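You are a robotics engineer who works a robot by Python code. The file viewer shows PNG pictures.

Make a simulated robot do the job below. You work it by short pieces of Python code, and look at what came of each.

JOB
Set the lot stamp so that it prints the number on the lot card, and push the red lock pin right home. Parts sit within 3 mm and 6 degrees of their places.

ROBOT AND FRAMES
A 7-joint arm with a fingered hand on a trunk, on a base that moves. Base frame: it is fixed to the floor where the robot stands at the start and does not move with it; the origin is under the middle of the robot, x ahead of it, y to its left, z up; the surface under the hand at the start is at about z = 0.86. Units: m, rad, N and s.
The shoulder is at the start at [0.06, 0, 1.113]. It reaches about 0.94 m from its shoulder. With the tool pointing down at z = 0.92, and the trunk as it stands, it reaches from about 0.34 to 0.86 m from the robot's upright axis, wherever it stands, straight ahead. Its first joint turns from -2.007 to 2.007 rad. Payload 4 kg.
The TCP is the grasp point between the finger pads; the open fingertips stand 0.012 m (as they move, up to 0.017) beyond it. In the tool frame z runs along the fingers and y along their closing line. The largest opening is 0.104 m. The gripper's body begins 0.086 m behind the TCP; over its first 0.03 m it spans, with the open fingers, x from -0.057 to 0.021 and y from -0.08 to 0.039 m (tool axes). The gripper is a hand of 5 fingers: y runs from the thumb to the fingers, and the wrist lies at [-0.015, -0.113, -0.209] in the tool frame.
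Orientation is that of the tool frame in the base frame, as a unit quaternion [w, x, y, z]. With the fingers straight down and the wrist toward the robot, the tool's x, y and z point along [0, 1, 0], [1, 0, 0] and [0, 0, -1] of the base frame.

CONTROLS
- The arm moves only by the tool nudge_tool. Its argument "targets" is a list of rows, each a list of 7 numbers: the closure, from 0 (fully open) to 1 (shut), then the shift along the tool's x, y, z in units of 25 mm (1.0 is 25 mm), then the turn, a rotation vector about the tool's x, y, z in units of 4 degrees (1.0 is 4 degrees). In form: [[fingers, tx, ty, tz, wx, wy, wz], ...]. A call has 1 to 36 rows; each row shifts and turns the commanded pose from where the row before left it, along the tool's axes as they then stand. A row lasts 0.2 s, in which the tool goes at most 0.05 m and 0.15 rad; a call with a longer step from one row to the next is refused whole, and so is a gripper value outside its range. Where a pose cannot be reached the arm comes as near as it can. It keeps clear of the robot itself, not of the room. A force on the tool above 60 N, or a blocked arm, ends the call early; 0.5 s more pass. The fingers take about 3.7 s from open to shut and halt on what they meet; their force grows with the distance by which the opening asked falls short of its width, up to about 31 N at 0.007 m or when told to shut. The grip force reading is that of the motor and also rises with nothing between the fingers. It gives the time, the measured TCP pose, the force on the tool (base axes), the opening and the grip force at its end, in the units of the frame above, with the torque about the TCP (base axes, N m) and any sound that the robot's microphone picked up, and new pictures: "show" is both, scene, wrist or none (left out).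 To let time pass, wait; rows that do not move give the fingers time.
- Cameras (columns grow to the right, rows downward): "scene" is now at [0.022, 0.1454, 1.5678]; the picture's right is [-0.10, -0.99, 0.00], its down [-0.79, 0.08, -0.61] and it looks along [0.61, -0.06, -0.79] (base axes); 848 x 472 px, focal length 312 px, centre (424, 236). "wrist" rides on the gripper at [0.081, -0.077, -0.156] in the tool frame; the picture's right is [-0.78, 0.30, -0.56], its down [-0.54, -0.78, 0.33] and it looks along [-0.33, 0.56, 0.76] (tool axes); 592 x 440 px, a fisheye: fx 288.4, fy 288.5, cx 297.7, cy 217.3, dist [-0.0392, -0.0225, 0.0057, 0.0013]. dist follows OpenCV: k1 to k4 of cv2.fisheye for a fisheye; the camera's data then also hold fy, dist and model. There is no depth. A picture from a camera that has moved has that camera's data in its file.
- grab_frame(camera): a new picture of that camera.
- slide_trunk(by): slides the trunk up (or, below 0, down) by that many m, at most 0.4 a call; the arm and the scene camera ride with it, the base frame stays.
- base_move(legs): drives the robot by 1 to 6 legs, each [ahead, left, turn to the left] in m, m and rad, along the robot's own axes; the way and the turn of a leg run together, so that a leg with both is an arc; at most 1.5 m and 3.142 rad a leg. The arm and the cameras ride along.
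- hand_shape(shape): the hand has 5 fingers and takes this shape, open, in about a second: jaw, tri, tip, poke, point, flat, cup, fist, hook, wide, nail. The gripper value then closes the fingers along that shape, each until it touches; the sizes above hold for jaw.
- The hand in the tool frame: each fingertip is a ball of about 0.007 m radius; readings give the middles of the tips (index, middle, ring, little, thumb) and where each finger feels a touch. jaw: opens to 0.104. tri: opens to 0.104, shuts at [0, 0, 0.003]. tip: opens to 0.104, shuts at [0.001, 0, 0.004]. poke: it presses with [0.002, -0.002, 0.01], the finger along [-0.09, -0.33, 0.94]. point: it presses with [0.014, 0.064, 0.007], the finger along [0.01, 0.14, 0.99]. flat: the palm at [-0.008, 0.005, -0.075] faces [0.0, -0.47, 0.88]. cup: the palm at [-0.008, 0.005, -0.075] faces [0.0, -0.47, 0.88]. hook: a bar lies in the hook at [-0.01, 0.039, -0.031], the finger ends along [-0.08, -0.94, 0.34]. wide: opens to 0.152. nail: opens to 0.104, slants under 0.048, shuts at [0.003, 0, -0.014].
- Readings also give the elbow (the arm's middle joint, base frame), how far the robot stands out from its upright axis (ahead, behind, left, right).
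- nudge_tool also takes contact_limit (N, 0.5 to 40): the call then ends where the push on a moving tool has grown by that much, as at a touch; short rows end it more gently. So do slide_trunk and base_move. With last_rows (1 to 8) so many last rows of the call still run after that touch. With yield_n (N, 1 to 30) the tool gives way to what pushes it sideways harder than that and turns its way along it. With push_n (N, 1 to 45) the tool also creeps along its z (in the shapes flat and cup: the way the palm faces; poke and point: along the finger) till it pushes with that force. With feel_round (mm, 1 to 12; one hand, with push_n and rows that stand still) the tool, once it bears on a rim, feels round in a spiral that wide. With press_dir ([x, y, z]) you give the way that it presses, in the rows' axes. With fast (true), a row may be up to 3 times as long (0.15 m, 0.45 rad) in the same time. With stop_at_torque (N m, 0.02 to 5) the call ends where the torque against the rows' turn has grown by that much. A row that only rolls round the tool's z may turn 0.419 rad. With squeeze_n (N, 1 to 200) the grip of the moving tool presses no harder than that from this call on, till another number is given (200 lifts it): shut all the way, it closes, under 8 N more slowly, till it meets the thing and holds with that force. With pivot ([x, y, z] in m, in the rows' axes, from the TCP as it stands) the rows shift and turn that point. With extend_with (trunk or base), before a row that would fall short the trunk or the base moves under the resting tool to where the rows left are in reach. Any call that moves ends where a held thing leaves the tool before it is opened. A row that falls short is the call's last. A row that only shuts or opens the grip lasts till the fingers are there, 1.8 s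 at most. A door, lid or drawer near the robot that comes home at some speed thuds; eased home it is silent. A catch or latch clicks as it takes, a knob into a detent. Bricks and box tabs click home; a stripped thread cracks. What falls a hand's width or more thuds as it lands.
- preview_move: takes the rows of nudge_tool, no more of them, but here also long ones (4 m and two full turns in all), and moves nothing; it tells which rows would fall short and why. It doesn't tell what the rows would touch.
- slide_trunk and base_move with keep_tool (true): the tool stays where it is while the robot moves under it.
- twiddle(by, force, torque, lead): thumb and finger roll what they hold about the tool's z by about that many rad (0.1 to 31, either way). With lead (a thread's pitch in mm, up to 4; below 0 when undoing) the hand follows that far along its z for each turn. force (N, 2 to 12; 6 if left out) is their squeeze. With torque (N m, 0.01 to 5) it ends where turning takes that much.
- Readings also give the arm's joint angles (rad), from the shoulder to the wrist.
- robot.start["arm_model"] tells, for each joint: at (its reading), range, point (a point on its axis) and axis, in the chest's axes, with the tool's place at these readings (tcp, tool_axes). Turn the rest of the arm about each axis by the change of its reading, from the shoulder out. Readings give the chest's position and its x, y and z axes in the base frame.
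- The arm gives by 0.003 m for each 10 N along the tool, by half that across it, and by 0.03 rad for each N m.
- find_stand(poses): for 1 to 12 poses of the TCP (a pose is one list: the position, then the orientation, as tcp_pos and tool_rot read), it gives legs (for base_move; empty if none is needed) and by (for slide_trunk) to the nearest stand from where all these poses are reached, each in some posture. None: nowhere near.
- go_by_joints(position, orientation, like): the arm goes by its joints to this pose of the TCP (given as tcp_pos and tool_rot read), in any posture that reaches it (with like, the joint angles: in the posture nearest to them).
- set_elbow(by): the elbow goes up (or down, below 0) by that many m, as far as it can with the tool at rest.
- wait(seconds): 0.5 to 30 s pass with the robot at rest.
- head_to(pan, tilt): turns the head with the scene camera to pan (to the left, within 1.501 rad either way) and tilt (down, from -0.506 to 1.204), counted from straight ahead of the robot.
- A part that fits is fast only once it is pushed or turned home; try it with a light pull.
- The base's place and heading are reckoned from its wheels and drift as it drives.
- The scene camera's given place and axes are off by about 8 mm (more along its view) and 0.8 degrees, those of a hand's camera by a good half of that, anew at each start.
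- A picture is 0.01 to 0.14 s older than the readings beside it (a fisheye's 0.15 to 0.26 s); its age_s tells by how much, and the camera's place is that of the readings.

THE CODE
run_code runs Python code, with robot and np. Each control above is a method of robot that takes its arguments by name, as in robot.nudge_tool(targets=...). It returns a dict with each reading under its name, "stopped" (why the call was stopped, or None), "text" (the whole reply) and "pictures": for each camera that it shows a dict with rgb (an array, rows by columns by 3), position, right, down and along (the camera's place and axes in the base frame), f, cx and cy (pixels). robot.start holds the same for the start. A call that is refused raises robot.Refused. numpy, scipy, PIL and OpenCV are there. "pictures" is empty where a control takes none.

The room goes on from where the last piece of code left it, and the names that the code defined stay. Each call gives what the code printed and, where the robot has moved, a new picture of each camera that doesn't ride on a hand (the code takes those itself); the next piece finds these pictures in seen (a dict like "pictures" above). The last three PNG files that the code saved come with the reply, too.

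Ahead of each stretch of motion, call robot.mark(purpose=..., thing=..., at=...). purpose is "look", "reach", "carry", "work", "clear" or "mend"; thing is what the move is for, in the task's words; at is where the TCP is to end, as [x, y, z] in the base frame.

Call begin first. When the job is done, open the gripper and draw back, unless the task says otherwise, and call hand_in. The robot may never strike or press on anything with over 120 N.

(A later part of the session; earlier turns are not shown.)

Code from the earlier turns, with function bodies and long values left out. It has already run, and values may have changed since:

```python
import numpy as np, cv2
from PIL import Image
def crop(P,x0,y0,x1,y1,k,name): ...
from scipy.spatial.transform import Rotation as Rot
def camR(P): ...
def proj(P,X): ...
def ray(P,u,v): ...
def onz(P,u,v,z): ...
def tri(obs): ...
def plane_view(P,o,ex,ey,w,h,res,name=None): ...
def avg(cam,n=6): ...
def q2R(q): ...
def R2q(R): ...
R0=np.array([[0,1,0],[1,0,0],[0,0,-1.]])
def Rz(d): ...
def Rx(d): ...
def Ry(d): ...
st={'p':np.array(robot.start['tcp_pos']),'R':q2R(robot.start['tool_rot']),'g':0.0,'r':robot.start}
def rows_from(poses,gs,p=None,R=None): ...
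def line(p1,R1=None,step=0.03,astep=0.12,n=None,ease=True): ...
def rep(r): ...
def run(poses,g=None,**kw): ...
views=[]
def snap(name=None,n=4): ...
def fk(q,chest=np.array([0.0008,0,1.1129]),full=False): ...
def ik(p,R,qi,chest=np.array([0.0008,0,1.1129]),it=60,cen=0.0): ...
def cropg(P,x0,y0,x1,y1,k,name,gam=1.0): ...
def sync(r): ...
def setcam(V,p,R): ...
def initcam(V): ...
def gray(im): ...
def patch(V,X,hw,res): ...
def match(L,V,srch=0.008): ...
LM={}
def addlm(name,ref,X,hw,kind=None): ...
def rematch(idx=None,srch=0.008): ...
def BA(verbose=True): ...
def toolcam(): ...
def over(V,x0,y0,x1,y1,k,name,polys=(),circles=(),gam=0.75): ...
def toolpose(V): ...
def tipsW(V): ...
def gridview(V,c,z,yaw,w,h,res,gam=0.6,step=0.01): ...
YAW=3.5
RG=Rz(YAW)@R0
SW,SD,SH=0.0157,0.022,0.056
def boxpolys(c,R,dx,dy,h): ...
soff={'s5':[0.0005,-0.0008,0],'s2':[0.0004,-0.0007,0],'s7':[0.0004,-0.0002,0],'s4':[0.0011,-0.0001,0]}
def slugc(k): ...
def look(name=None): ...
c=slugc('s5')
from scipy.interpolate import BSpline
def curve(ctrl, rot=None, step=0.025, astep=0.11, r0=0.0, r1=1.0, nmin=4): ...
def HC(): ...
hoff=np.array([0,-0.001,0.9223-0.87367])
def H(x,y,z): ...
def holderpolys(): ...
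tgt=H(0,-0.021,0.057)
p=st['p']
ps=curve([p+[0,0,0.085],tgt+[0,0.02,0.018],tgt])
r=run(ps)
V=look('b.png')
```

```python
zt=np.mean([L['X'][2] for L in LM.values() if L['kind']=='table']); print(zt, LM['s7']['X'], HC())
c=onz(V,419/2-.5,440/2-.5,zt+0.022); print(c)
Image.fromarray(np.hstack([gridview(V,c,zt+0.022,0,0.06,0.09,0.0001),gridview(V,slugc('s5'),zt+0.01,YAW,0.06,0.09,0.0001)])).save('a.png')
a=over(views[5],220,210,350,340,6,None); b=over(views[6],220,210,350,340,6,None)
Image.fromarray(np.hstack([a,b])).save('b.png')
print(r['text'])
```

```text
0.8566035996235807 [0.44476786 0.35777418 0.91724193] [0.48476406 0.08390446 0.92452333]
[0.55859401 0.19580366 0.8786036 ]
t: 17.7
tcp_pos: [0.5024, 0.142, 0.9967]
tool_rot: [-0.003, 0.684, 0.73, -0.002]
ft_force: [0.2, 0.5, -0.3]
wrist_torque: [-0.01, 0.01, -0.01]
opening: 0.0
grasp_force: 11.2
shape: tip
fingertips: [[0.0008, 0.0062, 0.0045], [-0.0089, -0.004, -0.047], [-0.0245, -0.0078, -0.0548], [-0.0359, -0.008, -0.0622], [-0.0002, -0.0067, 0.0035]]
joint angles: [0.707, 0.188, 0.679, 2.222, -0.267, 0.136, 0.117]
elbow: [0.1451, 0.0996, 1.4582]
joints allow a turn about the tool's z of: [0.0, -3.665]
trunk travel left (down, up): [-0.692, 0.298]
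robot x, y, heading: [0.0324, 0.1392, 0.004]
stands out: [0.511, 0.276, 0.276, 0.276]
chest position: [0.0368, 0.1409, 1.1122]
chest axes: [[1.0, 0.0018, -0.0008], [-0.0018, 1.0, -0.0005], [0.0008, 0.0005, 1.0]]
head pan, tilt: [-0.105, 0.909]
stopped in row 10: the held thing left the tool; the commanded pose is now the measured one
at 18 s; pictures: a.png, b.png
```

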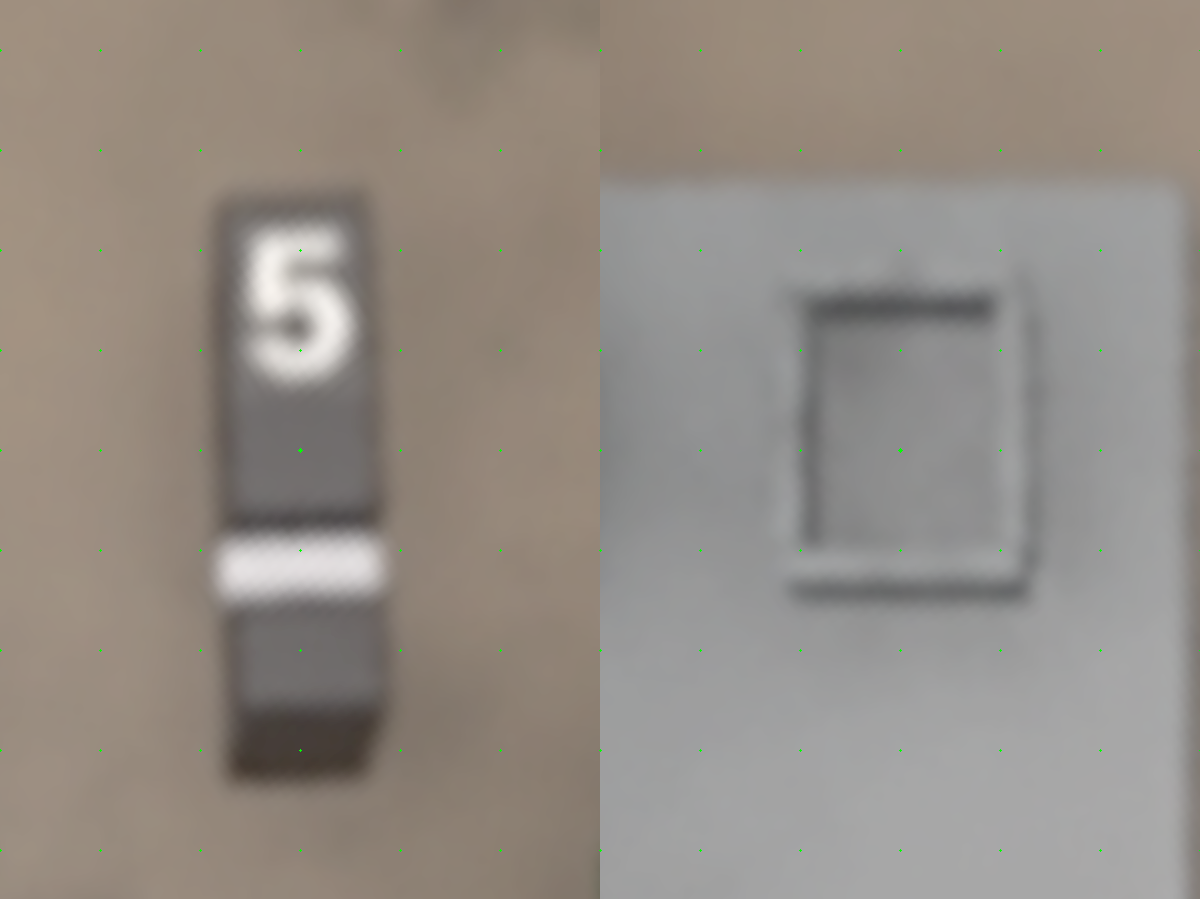

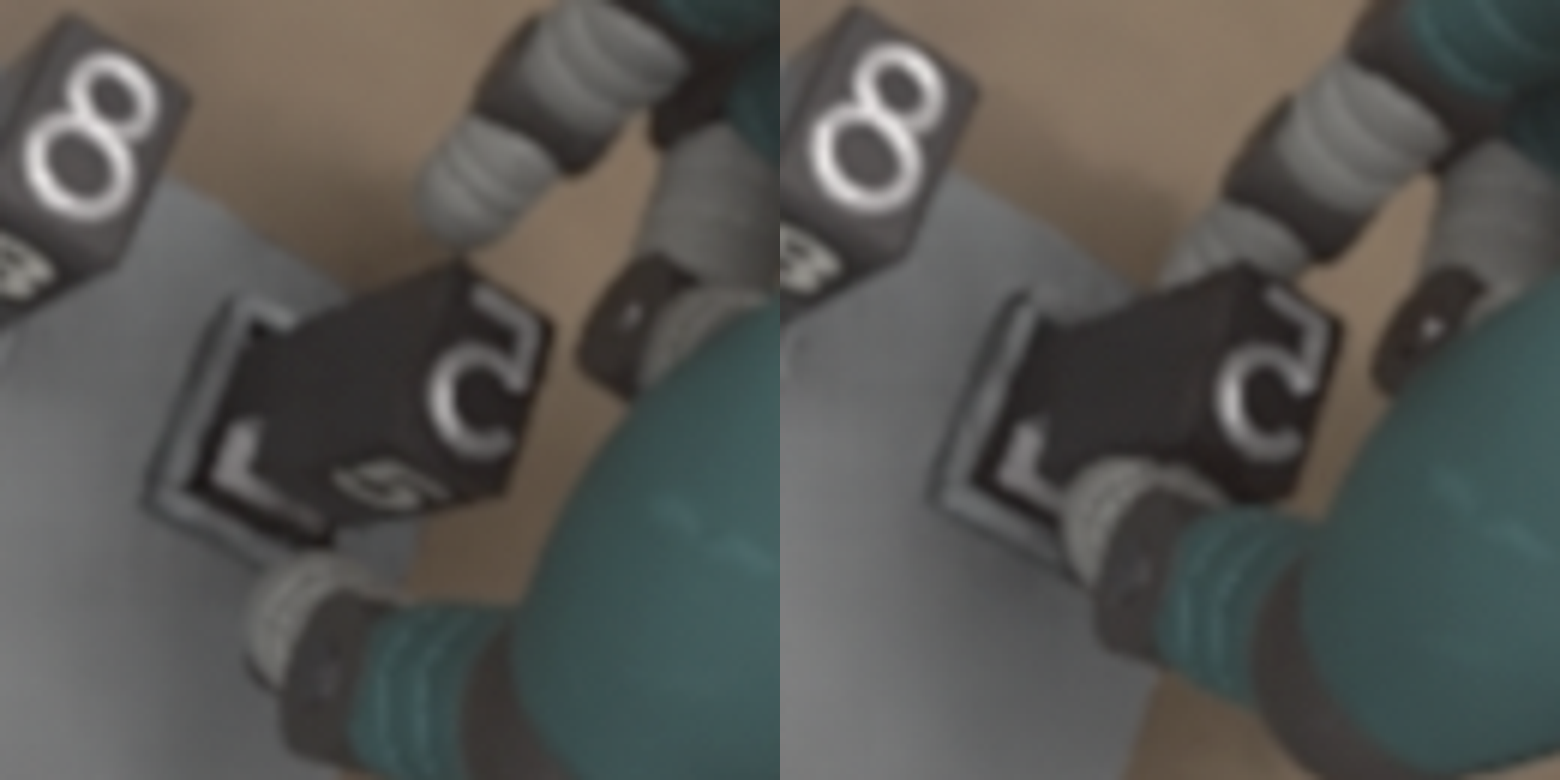

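```python
SH=0.052
lc=c+np.array([0,0.0001,0]); LY=1.8
addlm('l5',7,lc+[0.014,0.0005,0],0.010)
def Rside(yaw,a): return Rz(yaw)@Ry(a)@Rz(-90)@R0
Rp=Rside(LY,42)
gp=lc+Rz(LY)@[0.013,0,-0.011]   # pinch point
tp=gp-Rp@[0,-0.001,0.003]
robot.mark(purpose='mend',thing='type slug 5',at=list(map(float,tp)))
r=robot.slide_trunk(by=0.12,keep_tool=True); sync(r); ch=np.array(r['chest position'])
def rotto(R1): return Rot.from_matrix(R1@st['R'].T).as_rotvec()
pre=tp+[0.015,0,0.03]
ps=curve([pre+[0.0,0,0.08],pre],rotto(Rp),r1=0.9,astep=0.125)
print(len(ps),robot.preview_move(targets=rows_from(ps+[(tp,Rp)],[0.65]*40))['text'])
print(ik(tp,Rp,[-0.7,1.3,-0.5,1,0,1.6,1.5],ch,cen=0.1), ik(H(0,-0.025,0.016),Rside(YAW,-48),[-0.7,1.0,-0.5,2,0,0,1.5],ch,cen=0.1))
```

```text
{'t': 20.4, 'stopped': None, 'tcp_pos': [0.5029, 0.1422, 0.9965], 'tool_rot': [-0.001, 0.685, 0.728, -0.001], 'ft_force': [-0.6, 0.2, 0.1], 'wrist_torque': [0.0, -0.02, 0.0], 'opening': 0.0, 'grasp_force': 2.6, 'joint angles': [0.093, 0.513, 0.021, 2.265, -0.262, -0.286, 0.14]}
18 every row is in reach
fingertips at the last pose, as now bent (base frame): [[0.572, 0.195, 0.866], [0.602, 0.202, 0.914], [0.595, 0.204, 0.931], [0.591, 0.204, 0.943], [0.57, 0.205, 0.868]]
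(array([-0.45951551,  1.56274028, -0.5205294 ,  0.71269389,  0.00907181,
        1.69297447,  1.50413066]), np.float64(3.248533414661624e-16)) (array([-0.82710729,  1.25242315, -0.6269636 ,  2.34727018,  0.63264293,
       -0.70868512,  1.92505224]), np.float64(3.686959120885865e-16))
at 20 s; pictures: scene
```

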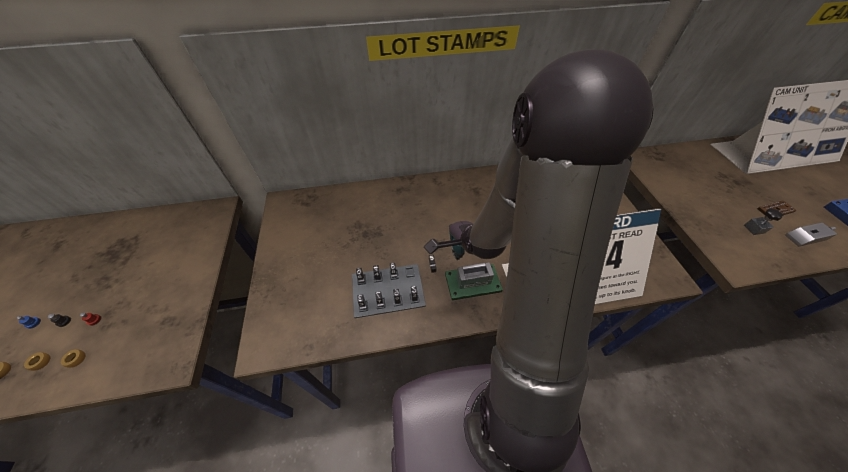

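```python
r=run(ps,g=0.67)
V=snap('b.png'); initcam(V); rematch([len(views)-1],0.012); BA()
print(LM['l5']['X'],LM['l5']['obs'])
def lying(cc,yaw): 
    R=Rz(yaw)@Ry(90); return boxpolys(cc+Rz(yaw)@[0.026,0,-0.011],R,SD,SW,SH)
over(V,190,200,370,380,6,'a.png',polys=lying(lc,LY)+holderpolys(),circles=[(t,0.007) for t in tipsW(V)]);
```

```text
{'t': 25.0, 'stopped': None, 'tcp_pos': [0.5897, 0.1967, 0.8993], 'tool_rot': [0.007, 0.933, 0.015, -0.359], 'ft_force': [0.4, 0.5, 0.8], 'wrist_torque': [0.02, 0.01, 0.01], 'opening': 0.0322, 'grasp_force': 0.0, 'joint angles': [-0.557, 1.63, -0.965, 0.679, 0.4, 1.778, 1.323]}
  extra {"joints allow a turn about the tool's z of": [0.175, -3.316]}
  off mm [ 1.1  1.3 -0.5] deg [-0.13  0.09  0.09]
view 8
rms px 0.0832 HE [-2.9  4.5 -0.9] [-0.19 -0.45  0.22] sd [0.4 0.5 0.6] [0.06 0.06 0.14] base [ 0.0011  0.0013 -0.0042] table 0.8581
3 47 tool-reading [ 0.2 -0.3  1. ] [ 0.1   0.04 -0.14]
4 40 tool-reading [0.  0.4 0.4] [-0.05  0.07  0.02]
5 36 tool-reading [0.  0.4 0.4] [ 0.02 -0.08  0.05]
6 36 tool-reading [ 0.1  0.1 -0.9] [ 0.   -0.1   0.04]
7 48 tool-reading [ 0.2  0.4 -0.7] [ 0.03 -0.15 -0.11]
8 2 tool-reading [ 0.1  0.  -0.2] [ 0.02 -0.    0.02]
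[0.57259401 0.19640366 0.8786036 ] {8: array([270.7669835 , 282.67206042])}
at 25 s; pictures: scene, b.png, a.png
```

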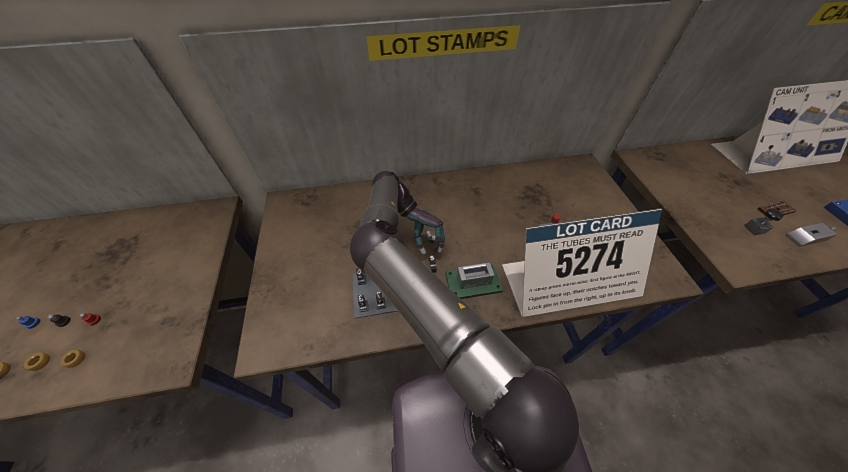

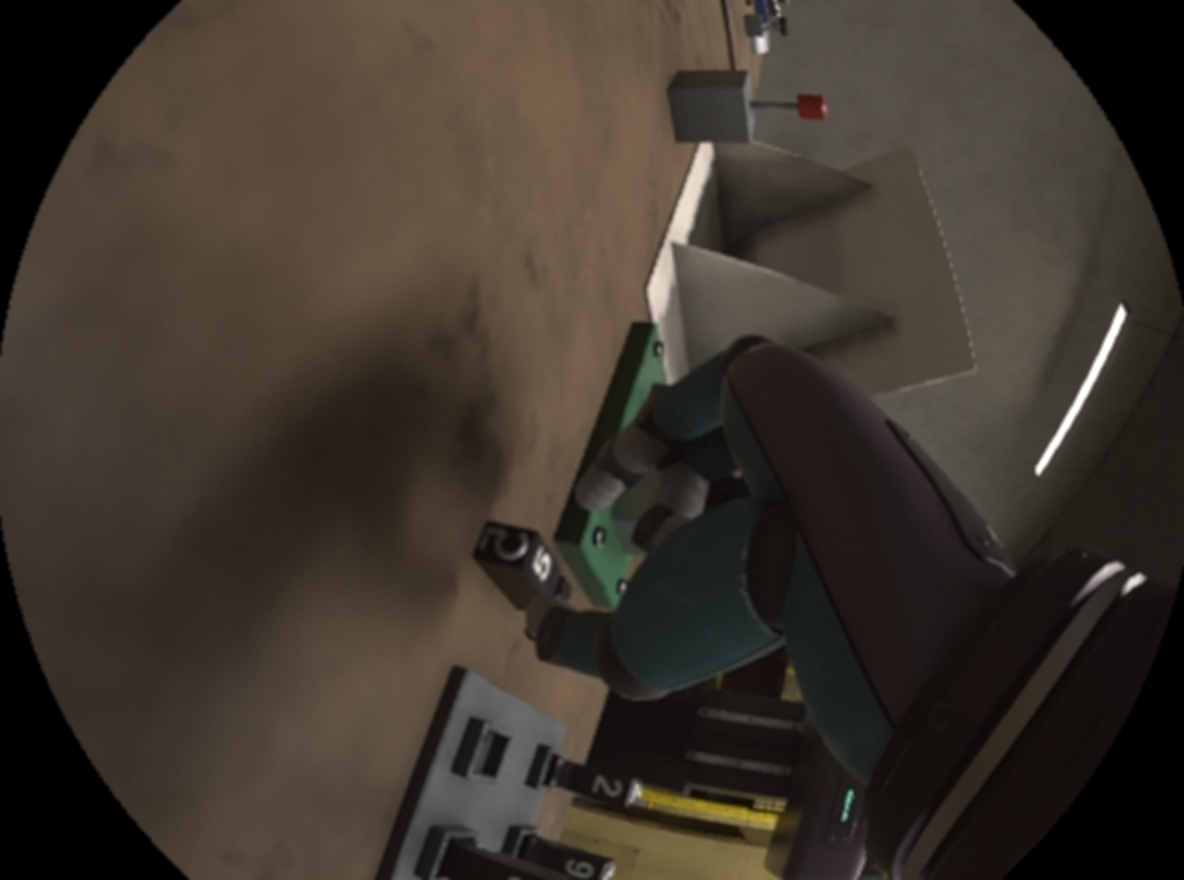

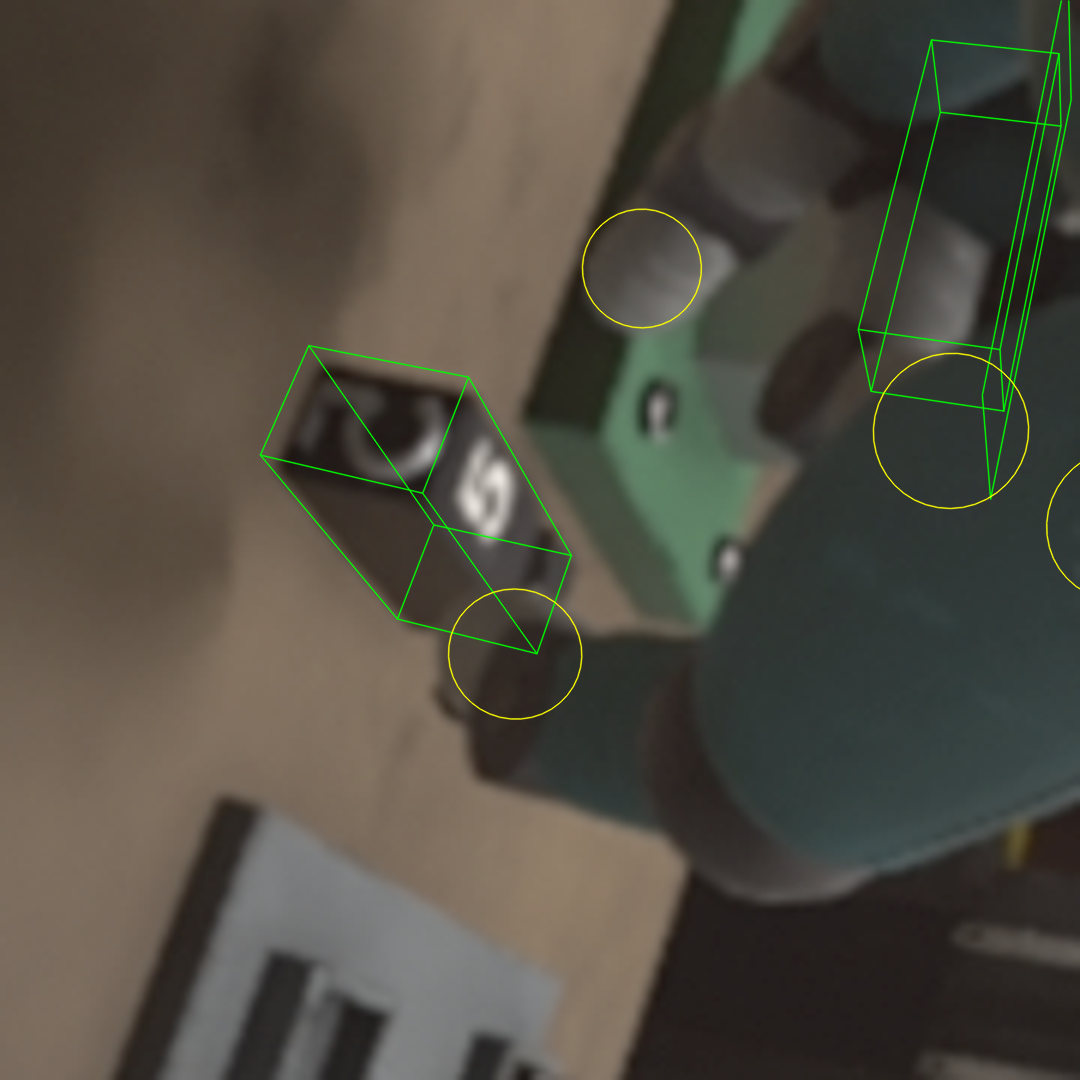

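```python
LM['l5']['obs'][7]=LM['l5']['uv']; LM['l5']['first']=7
def rematch(idx=None,srch=0.008):
    for k,L in LM.items():
        if L['kind']=='man': continue
        L['X0']=onz(views[L['ref']],*L['uv'],L['X'][2])
        for i in (range(len(views)) if idx is None else idx):
            if i>L['last'] or i<L.get('first',0): continue
            m=L['uv'] if i==L['ref'] else match(L,views[i],srch)
            if m is not None: L['obs'][i]=m
            else: L['obs'].pop(i,None)
print([k for k,L in LM.items() if 8 in L['obs']])
def zoom(V,u,v,h=14,k=12,gam=0.6):
    x0,y0=int(round(u))-h,int(round(v))-h
    im=over(V,x0,y0,x0+2*h,y0+2*h,k,None,gam=gam); cv2.drawMarker(im,(int((u+.5-x0)*k),int((v+.5-y0)*k)),(0,255,0),cv2.MARKER_CROSS,8,1); return im
man={'trayBR':{7:(349/2-.5,391/2-.5),8:(190+268/6-.5,200+806/6-.5)},'plateBL':{7:(190+178/6-.5,200+395/6-.5),8:(190+600/6-.5,200+432/6-.5)},'cardBk':{7:(190+878/6-.5,200+785/6-.5),8:(646/2-.5,288/2-.5)},'gusB':{7:(737/2-.5,704/2-.5),8:(672/2-.5,241/2-.5)}}
Image.fromarray(np.vstack([np.hstack([zoom(views[v],*m[v]) for m in man.values()]) for v in(7,8)])).save('a.png')
for k,m in man.items(): print(k,tri([(views[v],*uv) for v,uv in m.items()]))
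over(views[8],325,20,425,85,14,'b.png');
```

```text
['cardB', 't62', 'l5']
trayBR (array([0.56364436, 0.24242995, 0.86499764]), [array([0.7, 0.4]), array([-0.3,  1.1])])
plateBL (array([0.52452408, 0.16201699, 0.87303209]), [array([-0.5, -0.1]), array([ 0.3, -0.5])])
cardBk (array([ 0.53597617, -0.01785083,  0.86041859]), [array([ 0.3, -0.1]), array([-0.2,  0.2])])
gusB (array([ 0.5297596 , -0.08809294,  0.86243164]), [array([ 0.6, -0.2]), array([-0.4,  0.4])])
at 25 s; pictures: a.png, b.png
```

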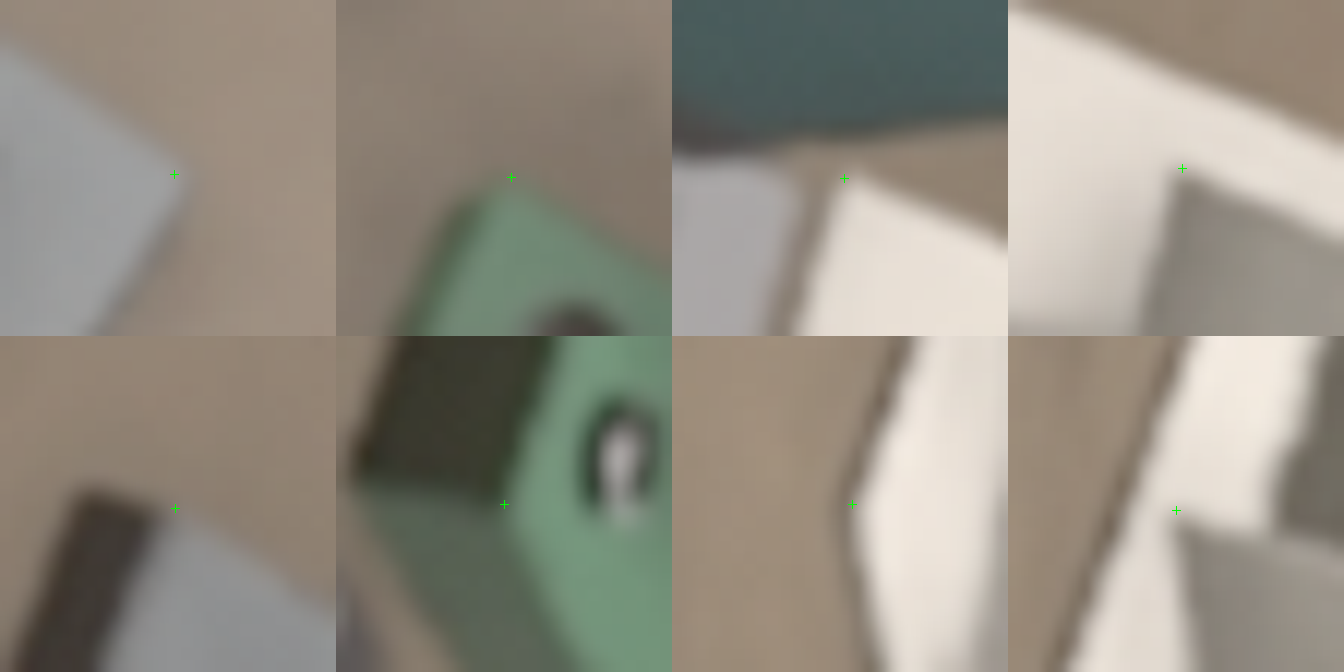

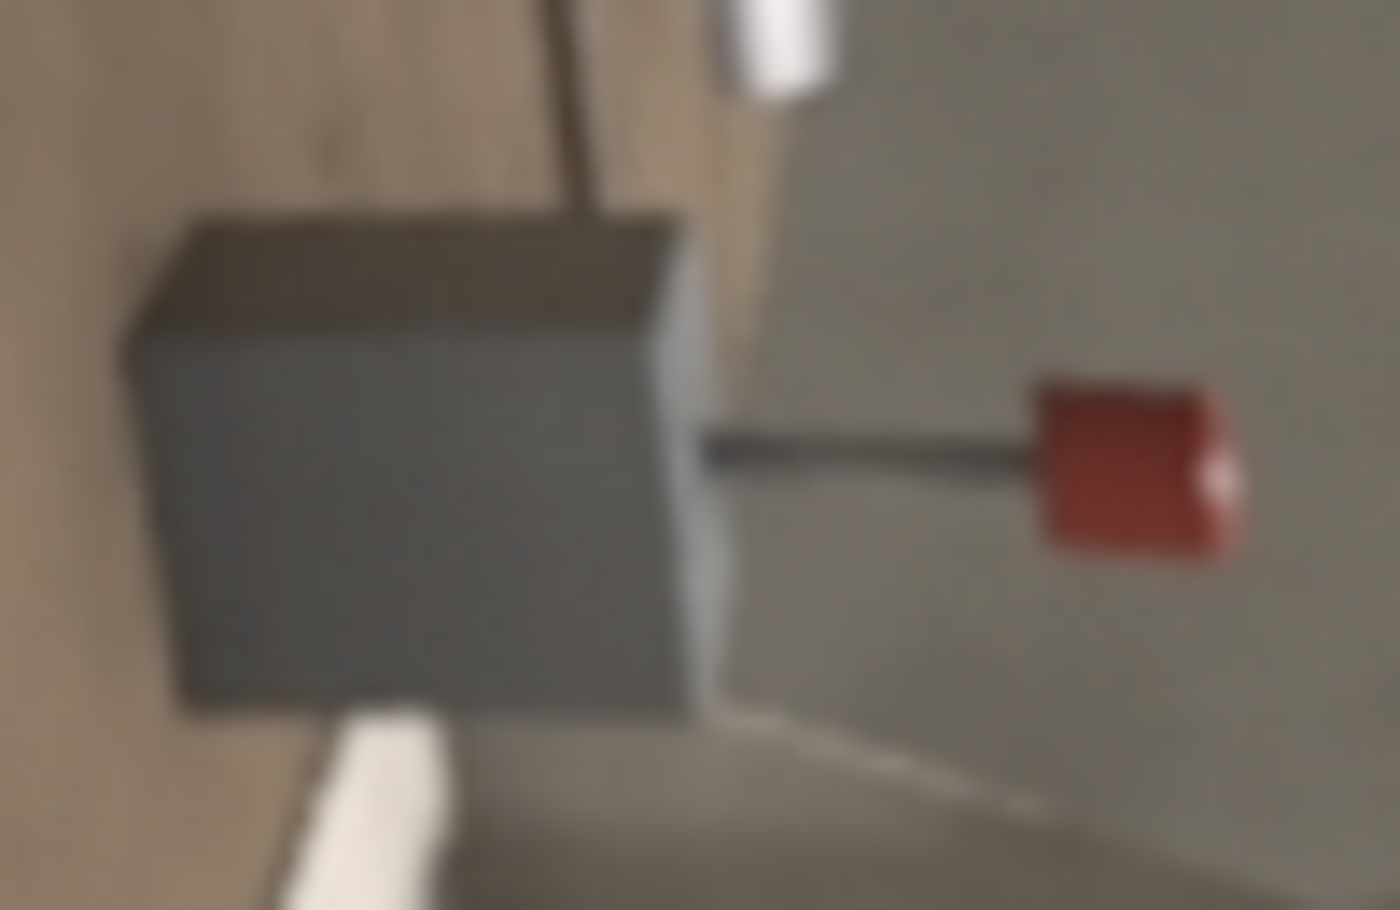

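```python
corr={'trayBR':{7:(1.5,0.3),8:(-0.9,0.1)},'plateBL':{7:(-0.2,-0.7),8:(-0.3,0.3)},'cardBk':{7:(0,-0.3),8:(0,0)},'gusB':{7:(-0.2,0.1),8:(-0.3,0.7)}}
for k,m in man.items():
    obs={v:np.array(m[v])+corr[k][v] for v in m}
    LM[k]={'kind':'man','obs':obs,'X':tri([(views[v],*uv) for v,uv in obs.items()])[0]}
LM['cardB']['obs'].pop(8)
BA()
for k in ['l5','s7']+list(man): print(k,LM[k]['X'].round(4),[(proj(views[v],LM[k]['X'])-uv).round(1) for v,uv in LM[k]['obs'].items()])
lc=LM['l5']['X']-[0.014,0.0005,0]
over(V,190,200,370,380,6,'a.png',polys=lying(lc,LY)+holderpolys(),circles=[(t,0.007) for t in tipsW(V)]);
V8=views[8]
pts={'knobtop':((200+1252/8-.5,220+255/8-.5),(325+1218/14-.5,20+474/14-.5)),'hole':((200+1050/8-.5,220+335/8-.5),(325+700/14-.5,20+452/14-.5)),'blockBL':((200+988/8-.5,220+183/8-.5),(325+645/14-.5,20+335/14-.5)),'cardTL':((200+728/8-.5,220+225/8-.5),(974/2-.5,369/2-.5))}
for k,(a,b) in pts.items(): print(k,tri([(views[0],*a),(V8,*b)]))
print(HC())
```

```text
rms px 0.0844 HE [-3.1  4.5 -0.8] [-0.17 -0.46  0.06] sd [0.4 0.5 0.6] [0.06 0.06 0.13] base [ 0.0004  0.0014 -0.0045] table 0.8581
3 47 tool-reading [ 0.1 -0.3  0.9] [ 0.1   0.04 -0.14]
4 40 tool-reading [-0.1  0.4  0.4] [-0.05  0.06  0.02]
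5 36 tool-reading [-0.1  0.4  0.4] [ 0.02 -0.09  0.05]
6 36 tool-reading [ 0.   0.1 -0.9] [ 0.01 -0.1   0.05]
7 53 tool-reading [ 0.5  0.5 -0.6] [ 0.02 -0.16 -0.11]
8 6 tool-reading [ 0.  -0.2 -0.2] [ 0.06  0.01 -0.01]
l5 [0.5717 0.1976 0.8806] [array([ 0. , -0.1]), array([-0.2, -0. ])]
s7 [0.444  0.3582 0.9186] [array([-0. , -0.1]), array([-0., -0.]), array([-0., -0.]), array([-0. ,  0.1]), array([ 0., -0.]), array([0., 0.]), array([ 0.1, -0. ])]
trayBR [0.5646 0.2417 0.8648] [array([0.2, 0.1]), array([-0. ,  0.1])]
plateBL [0.5254 0.1628 0.8729] [array([-0.6, -0.1]), array([ 0.1, -0.2])]
cardBk [ 0.5371 -0.0173  0.8603] [array([ 0.1, -0. ]), array([-0.,  0.])]
gusB [ 0.5302 -0.0872  0.8619] [array([ 0.1, -0. ]), array([-0.1,  0. ])]
knobtop (array([ 0.61506434, -0.17603411,  0.97792398]), [array([-0.,  0.]), array([ 0., -0.])])
hole (array([ 0.61346414, -0.17702681,  0.91843323]), [array([ 0.1, -0.1]), array([-0.1,  0.1])])
blockBL (array([ 0.63602868, -0.15165088,  0.91696201]), [array([-0.4,  0.3]), array([ 0.4, -0.4])])
cardTL (array([ 0.49558802, -0.02009041,  1.08805598]), [array([ 0.1, -0.1]), array([-0.1,  0.1])])
[0.48467798 0.08474141 0.92599065]
at 25 s; pictures: a.png
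```

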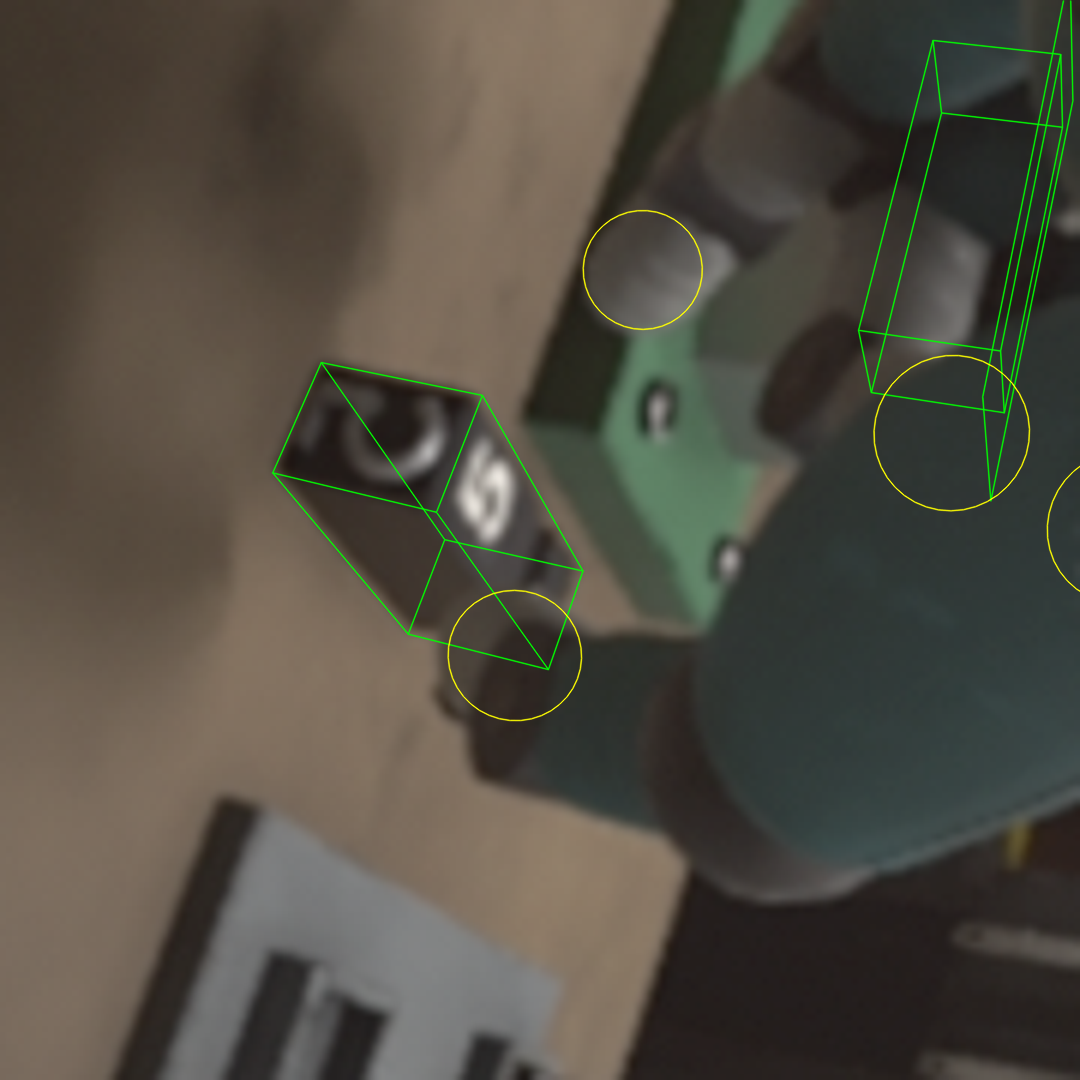

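```python
def resync(V):
    p,R=toolpose(V); st['p']=p; st['R']=R
resync(V)
gp=lc+Rz(LY)@[0.011,-0.0003,-0.011]
tp=gp-Rp@[0,-0.001,0.003]
r=run(line(tp,Rp,n=6))
Va=look()
r=run([(st['p'],st['R'])]*3,g=1.0,squeeze_n=5); print(r['fingertips'])
LM['l5']['last']=len(views)-1
V=look()
a=over(Va,220,210,350,340,6,None,polys=lying(lc,LY),circles=[(t,0.007) for t in tipsW(Va)]); b=over(V,220,210,350,340,6,None,polys=lying(lc,LY),circles=[(t,0.007) for t in tipsW(V)])
Image.fromarray(np.hstack([a,b])).save('a.png')
```

```text
{'t': 26.6, 'stopped': None, 'tcp_pos': [0.5693, 0.1983, 0.8716], 'tool_rot': [0.007, 0.933, 0.016, -0.359], 'ft_force': [0.1, -0.1, -0.2], 'wrist_torque': [0.01, 0.0, -0.01], 'opening': 0.0322, 'grasp_force': 0.1, 'joint angles': [-0.606, 1.669, -0.979, 0.756, 0.454, 1.71, 1.328]}
  extra {"joints allow a turn about the tool's z of": [0.175, -3.316]}
  off mm [-1.4  2.1 -0.3] deg [-0.09  0.09  0.2 ]
view 9
rms px 0.0864 HE [-2.6  4.5 -1.3] [-0.15 -0.44  0.13] sd [0.4 0.5 0.6] [0.06 0.06 0.13] base [ 0.0007  0.0014 -0.0044] table 0.8582
4 40 tool-reading [-0.1  0.5  0.3] [-0.05  0.07  0.02]
5 36 tool-reading [-0.1  0.5  0.3] [ 0.01 -0.08  0.05]
6 36 tool-reading [-0.   0.2 -1. ] [ 0.   -0.1   0.05]
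7 53 tool-reading [ 0.3  0.5 -0.7] [ 0.02 -0.16 -0.11]
8 6 tool-reading [-0.6  0.1 -0.2] [ 0.07  0.02 -0.03]
9 1 tool-reading [ 0.9 -0.7  0.5] [-0.03 -0.02  0.02]
{'t': 28.2, 'stopped': None, 'tcp_pos': [0.5694, 0.1958, 0.8722], 'tool_rot': [0.007, 0.933, 0.016, -0.359], 'ft_force': [-0.5, 0.0, 0.9], 'wrist_torque': [0.0, 0.01, -0.01], 'opening': 0.0116, 'grasp_force': 2.6, 'joint angles': [-0.606, 1.669, -0.979, 0.757, 0.454, 1.709, 1.326]}
  extra {'mean force': [0.0, -0.15, 0.12], 'touch': [[0.0025, 0.0076, 0.0061], None, None, None, [0.0008, -0.0102, 0.0029]], "joints allow a turn about the tool's z of": [0.175, -3.316]}
  off mm [-1.3 -0.4  0.3] deg [-0.09  0.09  0.2 ]
[[0.001, 0.0111, 0.0033], [-0.0097, -0.0031, -0.0527], [-0.0248, -0.0066, -0.0587], [-0.0357, -0.0069, -0.0661], [-0.0004, -0.0161, 0.003]]
view 10
rms px 0.0872 HE [-2.7  4.3 -1.3] [-0.16 -0.47  0.07] sd [0.4 0.5 0.6] [0.06 0.06 0.13] base [ 0.0005  0.0014 -0.0045] table 0.8586
5 36 tool-reading [-0.1  0.4  0.4] [ 0.02 -0.09  0.05]
6 36 tool-reading [-0.   0.1 -0.9] [ 0.01 -0.11  0.05]
7 53 tool-reading [ 0.4  0.5 -0.6] [ 0.03 -0.16 -0.11]
8 6 tool-reading [-0.6 -0.1  0.1] [ 0.05  0.01 -0.04]
9 1 tool-reading [ 0.7 -0.7  0.7] [-0.04 -0.03  0.01]
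10 1 tool-reading [ 0.   0.4 -1. ] [0.05 0.03 0.02]
at 28 s; pictures: scene, a.png
```

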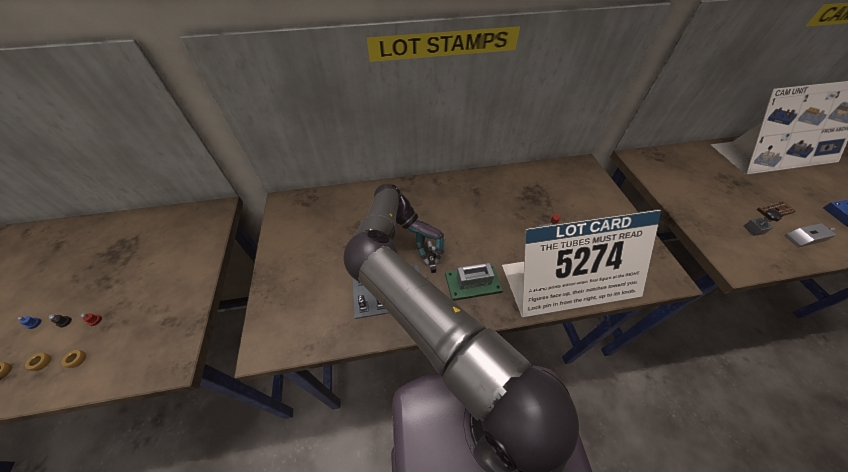

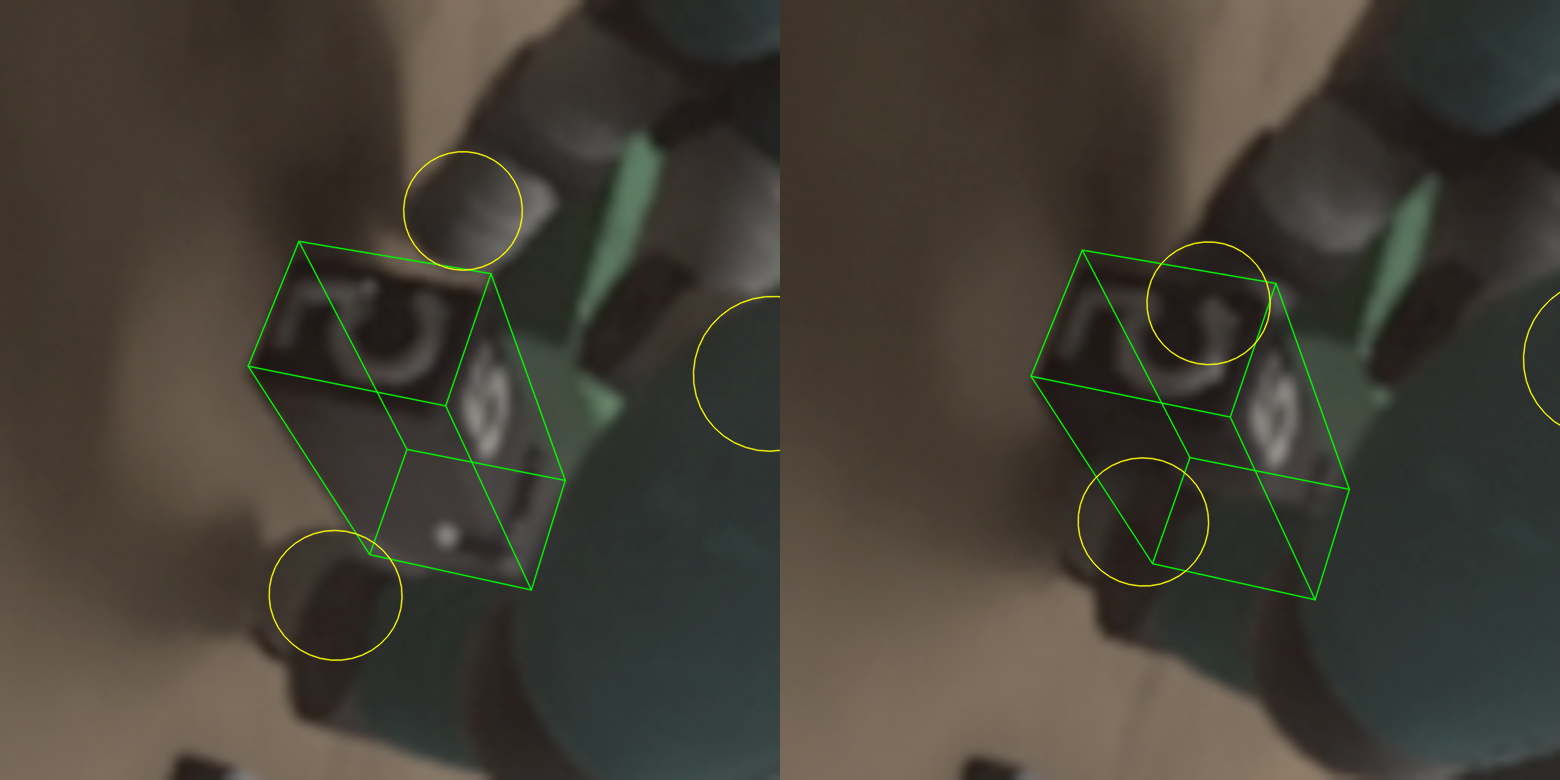

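```python
ps=[(st['p'],st['R'])]*2+line(st['p']+[0,0,0.010],n=3)
r=run(ps); print(r['fingertips'])
Va=snap(); initcam(Va)
r=robot.wait(seconds=2); rep(r); print(r['fingertips'])
V=snap(); initcam(V)
a=over(Va,220,210,350,340,6,None,circles=[(t,0.007) for t in tipsW(Va)]); b=over(V,220,210,350,340,6,None,circles=[(t,0.007) for t in tipsW(V)])
Image.fromarray(np.hstack([a,b])).save('a.png')
```

```text
{'t': 29.8, 'stopped': None, 'tcp_pos': [0.5701, 0.1977, 0.8825], 'tool_rot': [0.006, 0.934, 0.017, -0.358], 'ft_force': [1.0, 0.1, -1.9], 'wrist_torque': [-0.03, -0.02, -0.02], 'opening': 0.0112, 'grasp_force': 5.1, 'joint angles': [-0.613, 1.648, -0.983, 0.777, 0.445, 1.71, 1.316]}
  extra {'touch': [[0.0005, 0.0056, 0.004], None, None, None, [0.0008, -0.0103, 0.0029]], "joints allow a turn about the tool's z of": [0.175, -3.316]}
  off mm [-0.6  1.5  0.6] deg [ 0.06 -0.06  0.26]
[[0.001, 0.0111, 0.0033], [-0.0082, -0.0029, -0.052], [-0.0252, -0.0066, -0.0606], [-0.0364, -0.0074, -0.0675], [-0.0004, -0.0161, 0.003]]
view 11
{'t': 31.8, 'stopped': None, 'tcp_pos': [0.5701, 0.1977, 0.8823], 'tool_rot': [0.006, 0.934, 0.017, -0.358], 'ft_force': [0.5, -0.5, -1.4], 'wrist_torque': [0.01, 0.02, -0.02], 'opening': 0.0089, 'grasp_force': 5.1, 'joint angles': [-0.613, 1.649, -0.981, 0.777, 0.445, 1.71, 1.316]}
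  extra {'mean force': [0.09, 0.05, -1.29], 'touch': [[0.001, 0.0065, 0.0051], None, None, None, [0.0003, -0.0098, 0.0037]]}
[[0.0012, 0.0109, 0.0046], [-0.0082, -0.0022, -0.0576], [-0.0246, -0.0067, -0.0638], [-0.0374, -0.0059, -0.0686], [-0.0004, -0.0161, 0.003]]
view 12
at 32 s; pictures: scene, a.png
```

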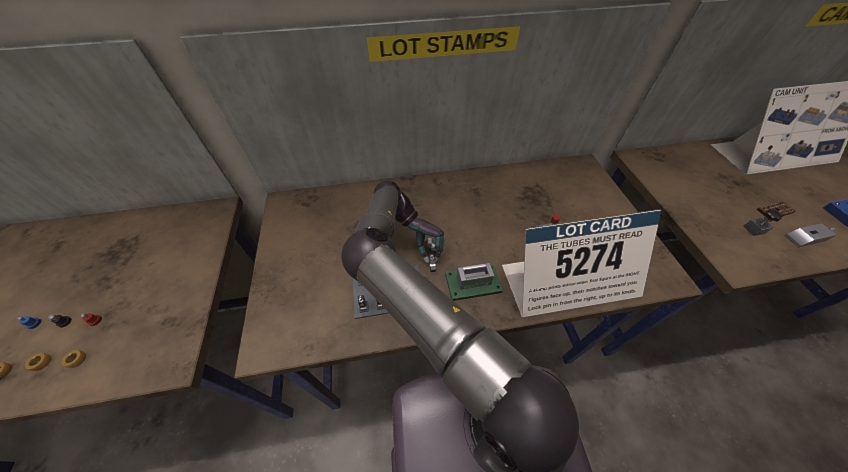

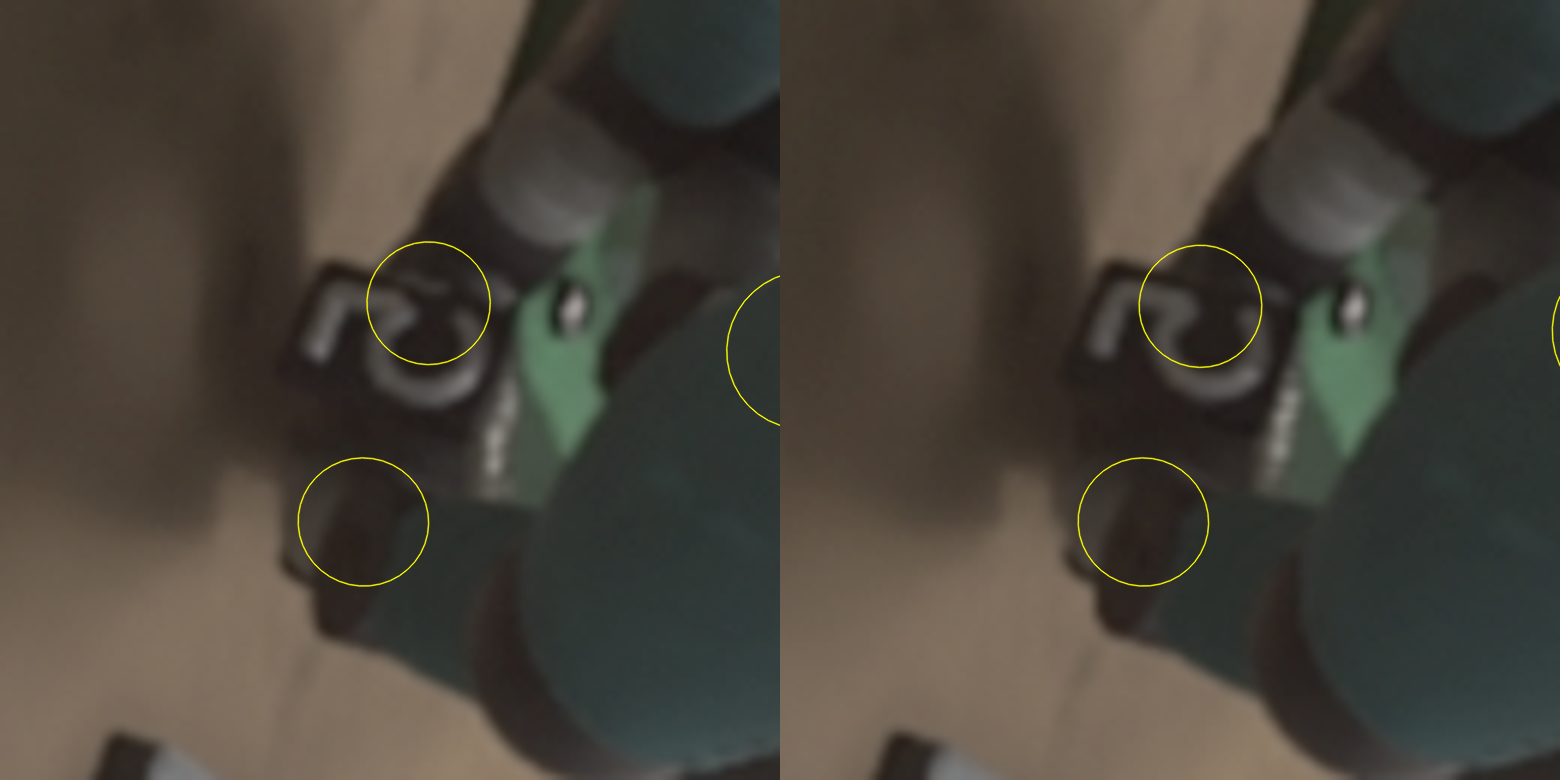

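```python
ims=[]
for i in range(2):
    r=robot.wait(seconds=1.5); rep(r); print(r['fingertips'])
    V=snap(); initcam(V); ims.append(over(V,220,170,390,360,4,None,gam=0.55))
ims=[over(views[i],220,170,390,360,4,None,gam=0.55) for i in(11,12)]+ims
Image.fromarray(np.vstack([np.hstack(ims[:2]),np.hstack(ims[2:])])).save('a.png')
```

```text
{'t': 33.3, 'stopped': None, 'tcp_pos': [0.5701, 0.1977, 0.8823], 'tool_rot': [0.006, 0.934, 0.017, -0.358], 'ft_force': [-0.5, -0.3, -0.7], 'wrist_torque': [0.0, -0.02, 0.0], 'opening': 0.0089, 'grasp_force': 5.0, 'joint angles': [-0.613, 1.649, -0.981, 0.777, 0.445, 1.71, 1.316]}
  extra {'mean force': [-0.03, 0.06, -1.19], 'touch': [[0.002, 0.0068, 0.0047], None, None, None, [-0.0001, -0.0102, 0.0028]]}
[[0.0012, 0.0109, 0.0046], [-0.0082, -0.0022, -0.0576], [-0.0246, -0.0067, -0.0638], [-0.0374, -0.0059, -0.0686], [-0.0004, -0.0161, 0.003]]
view 13
{'t': 34.8, 'stopped': None, 'tcp_pos': [0.5701, 0.1977, 0.8823], 'tool_rot': [0.006, 0.934, 0.017, -0.358], 'ft_force': [-0.6, -0.7, -1.5], 'wrist_torque': [0.0, -0.01, -0.01], 'opening': 0.0089, 'grasp_force': 4.9, 'joint angles': [-0.613, 1.649, -0.981, 0.777, 0.445, 1.71, 1.316]}
  extra {'mean force': [0.02, -0.04, -1.32], 'touch': [[0.001, 0.0066, 0.005], None, None, None, [-0.0009, -0.0091, 0.0031]]}
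[[0.0012, 0.0109, 0.0046], [-0.0082, -0.0022, -0.0576], [-0.0246, -0.0067, -0.0638], [-0.0374, -0.0059, -0.0686], [-0.0004, -0.0161, 0.003]]
view 14
at 35 s; pictures: scene, a.png
```

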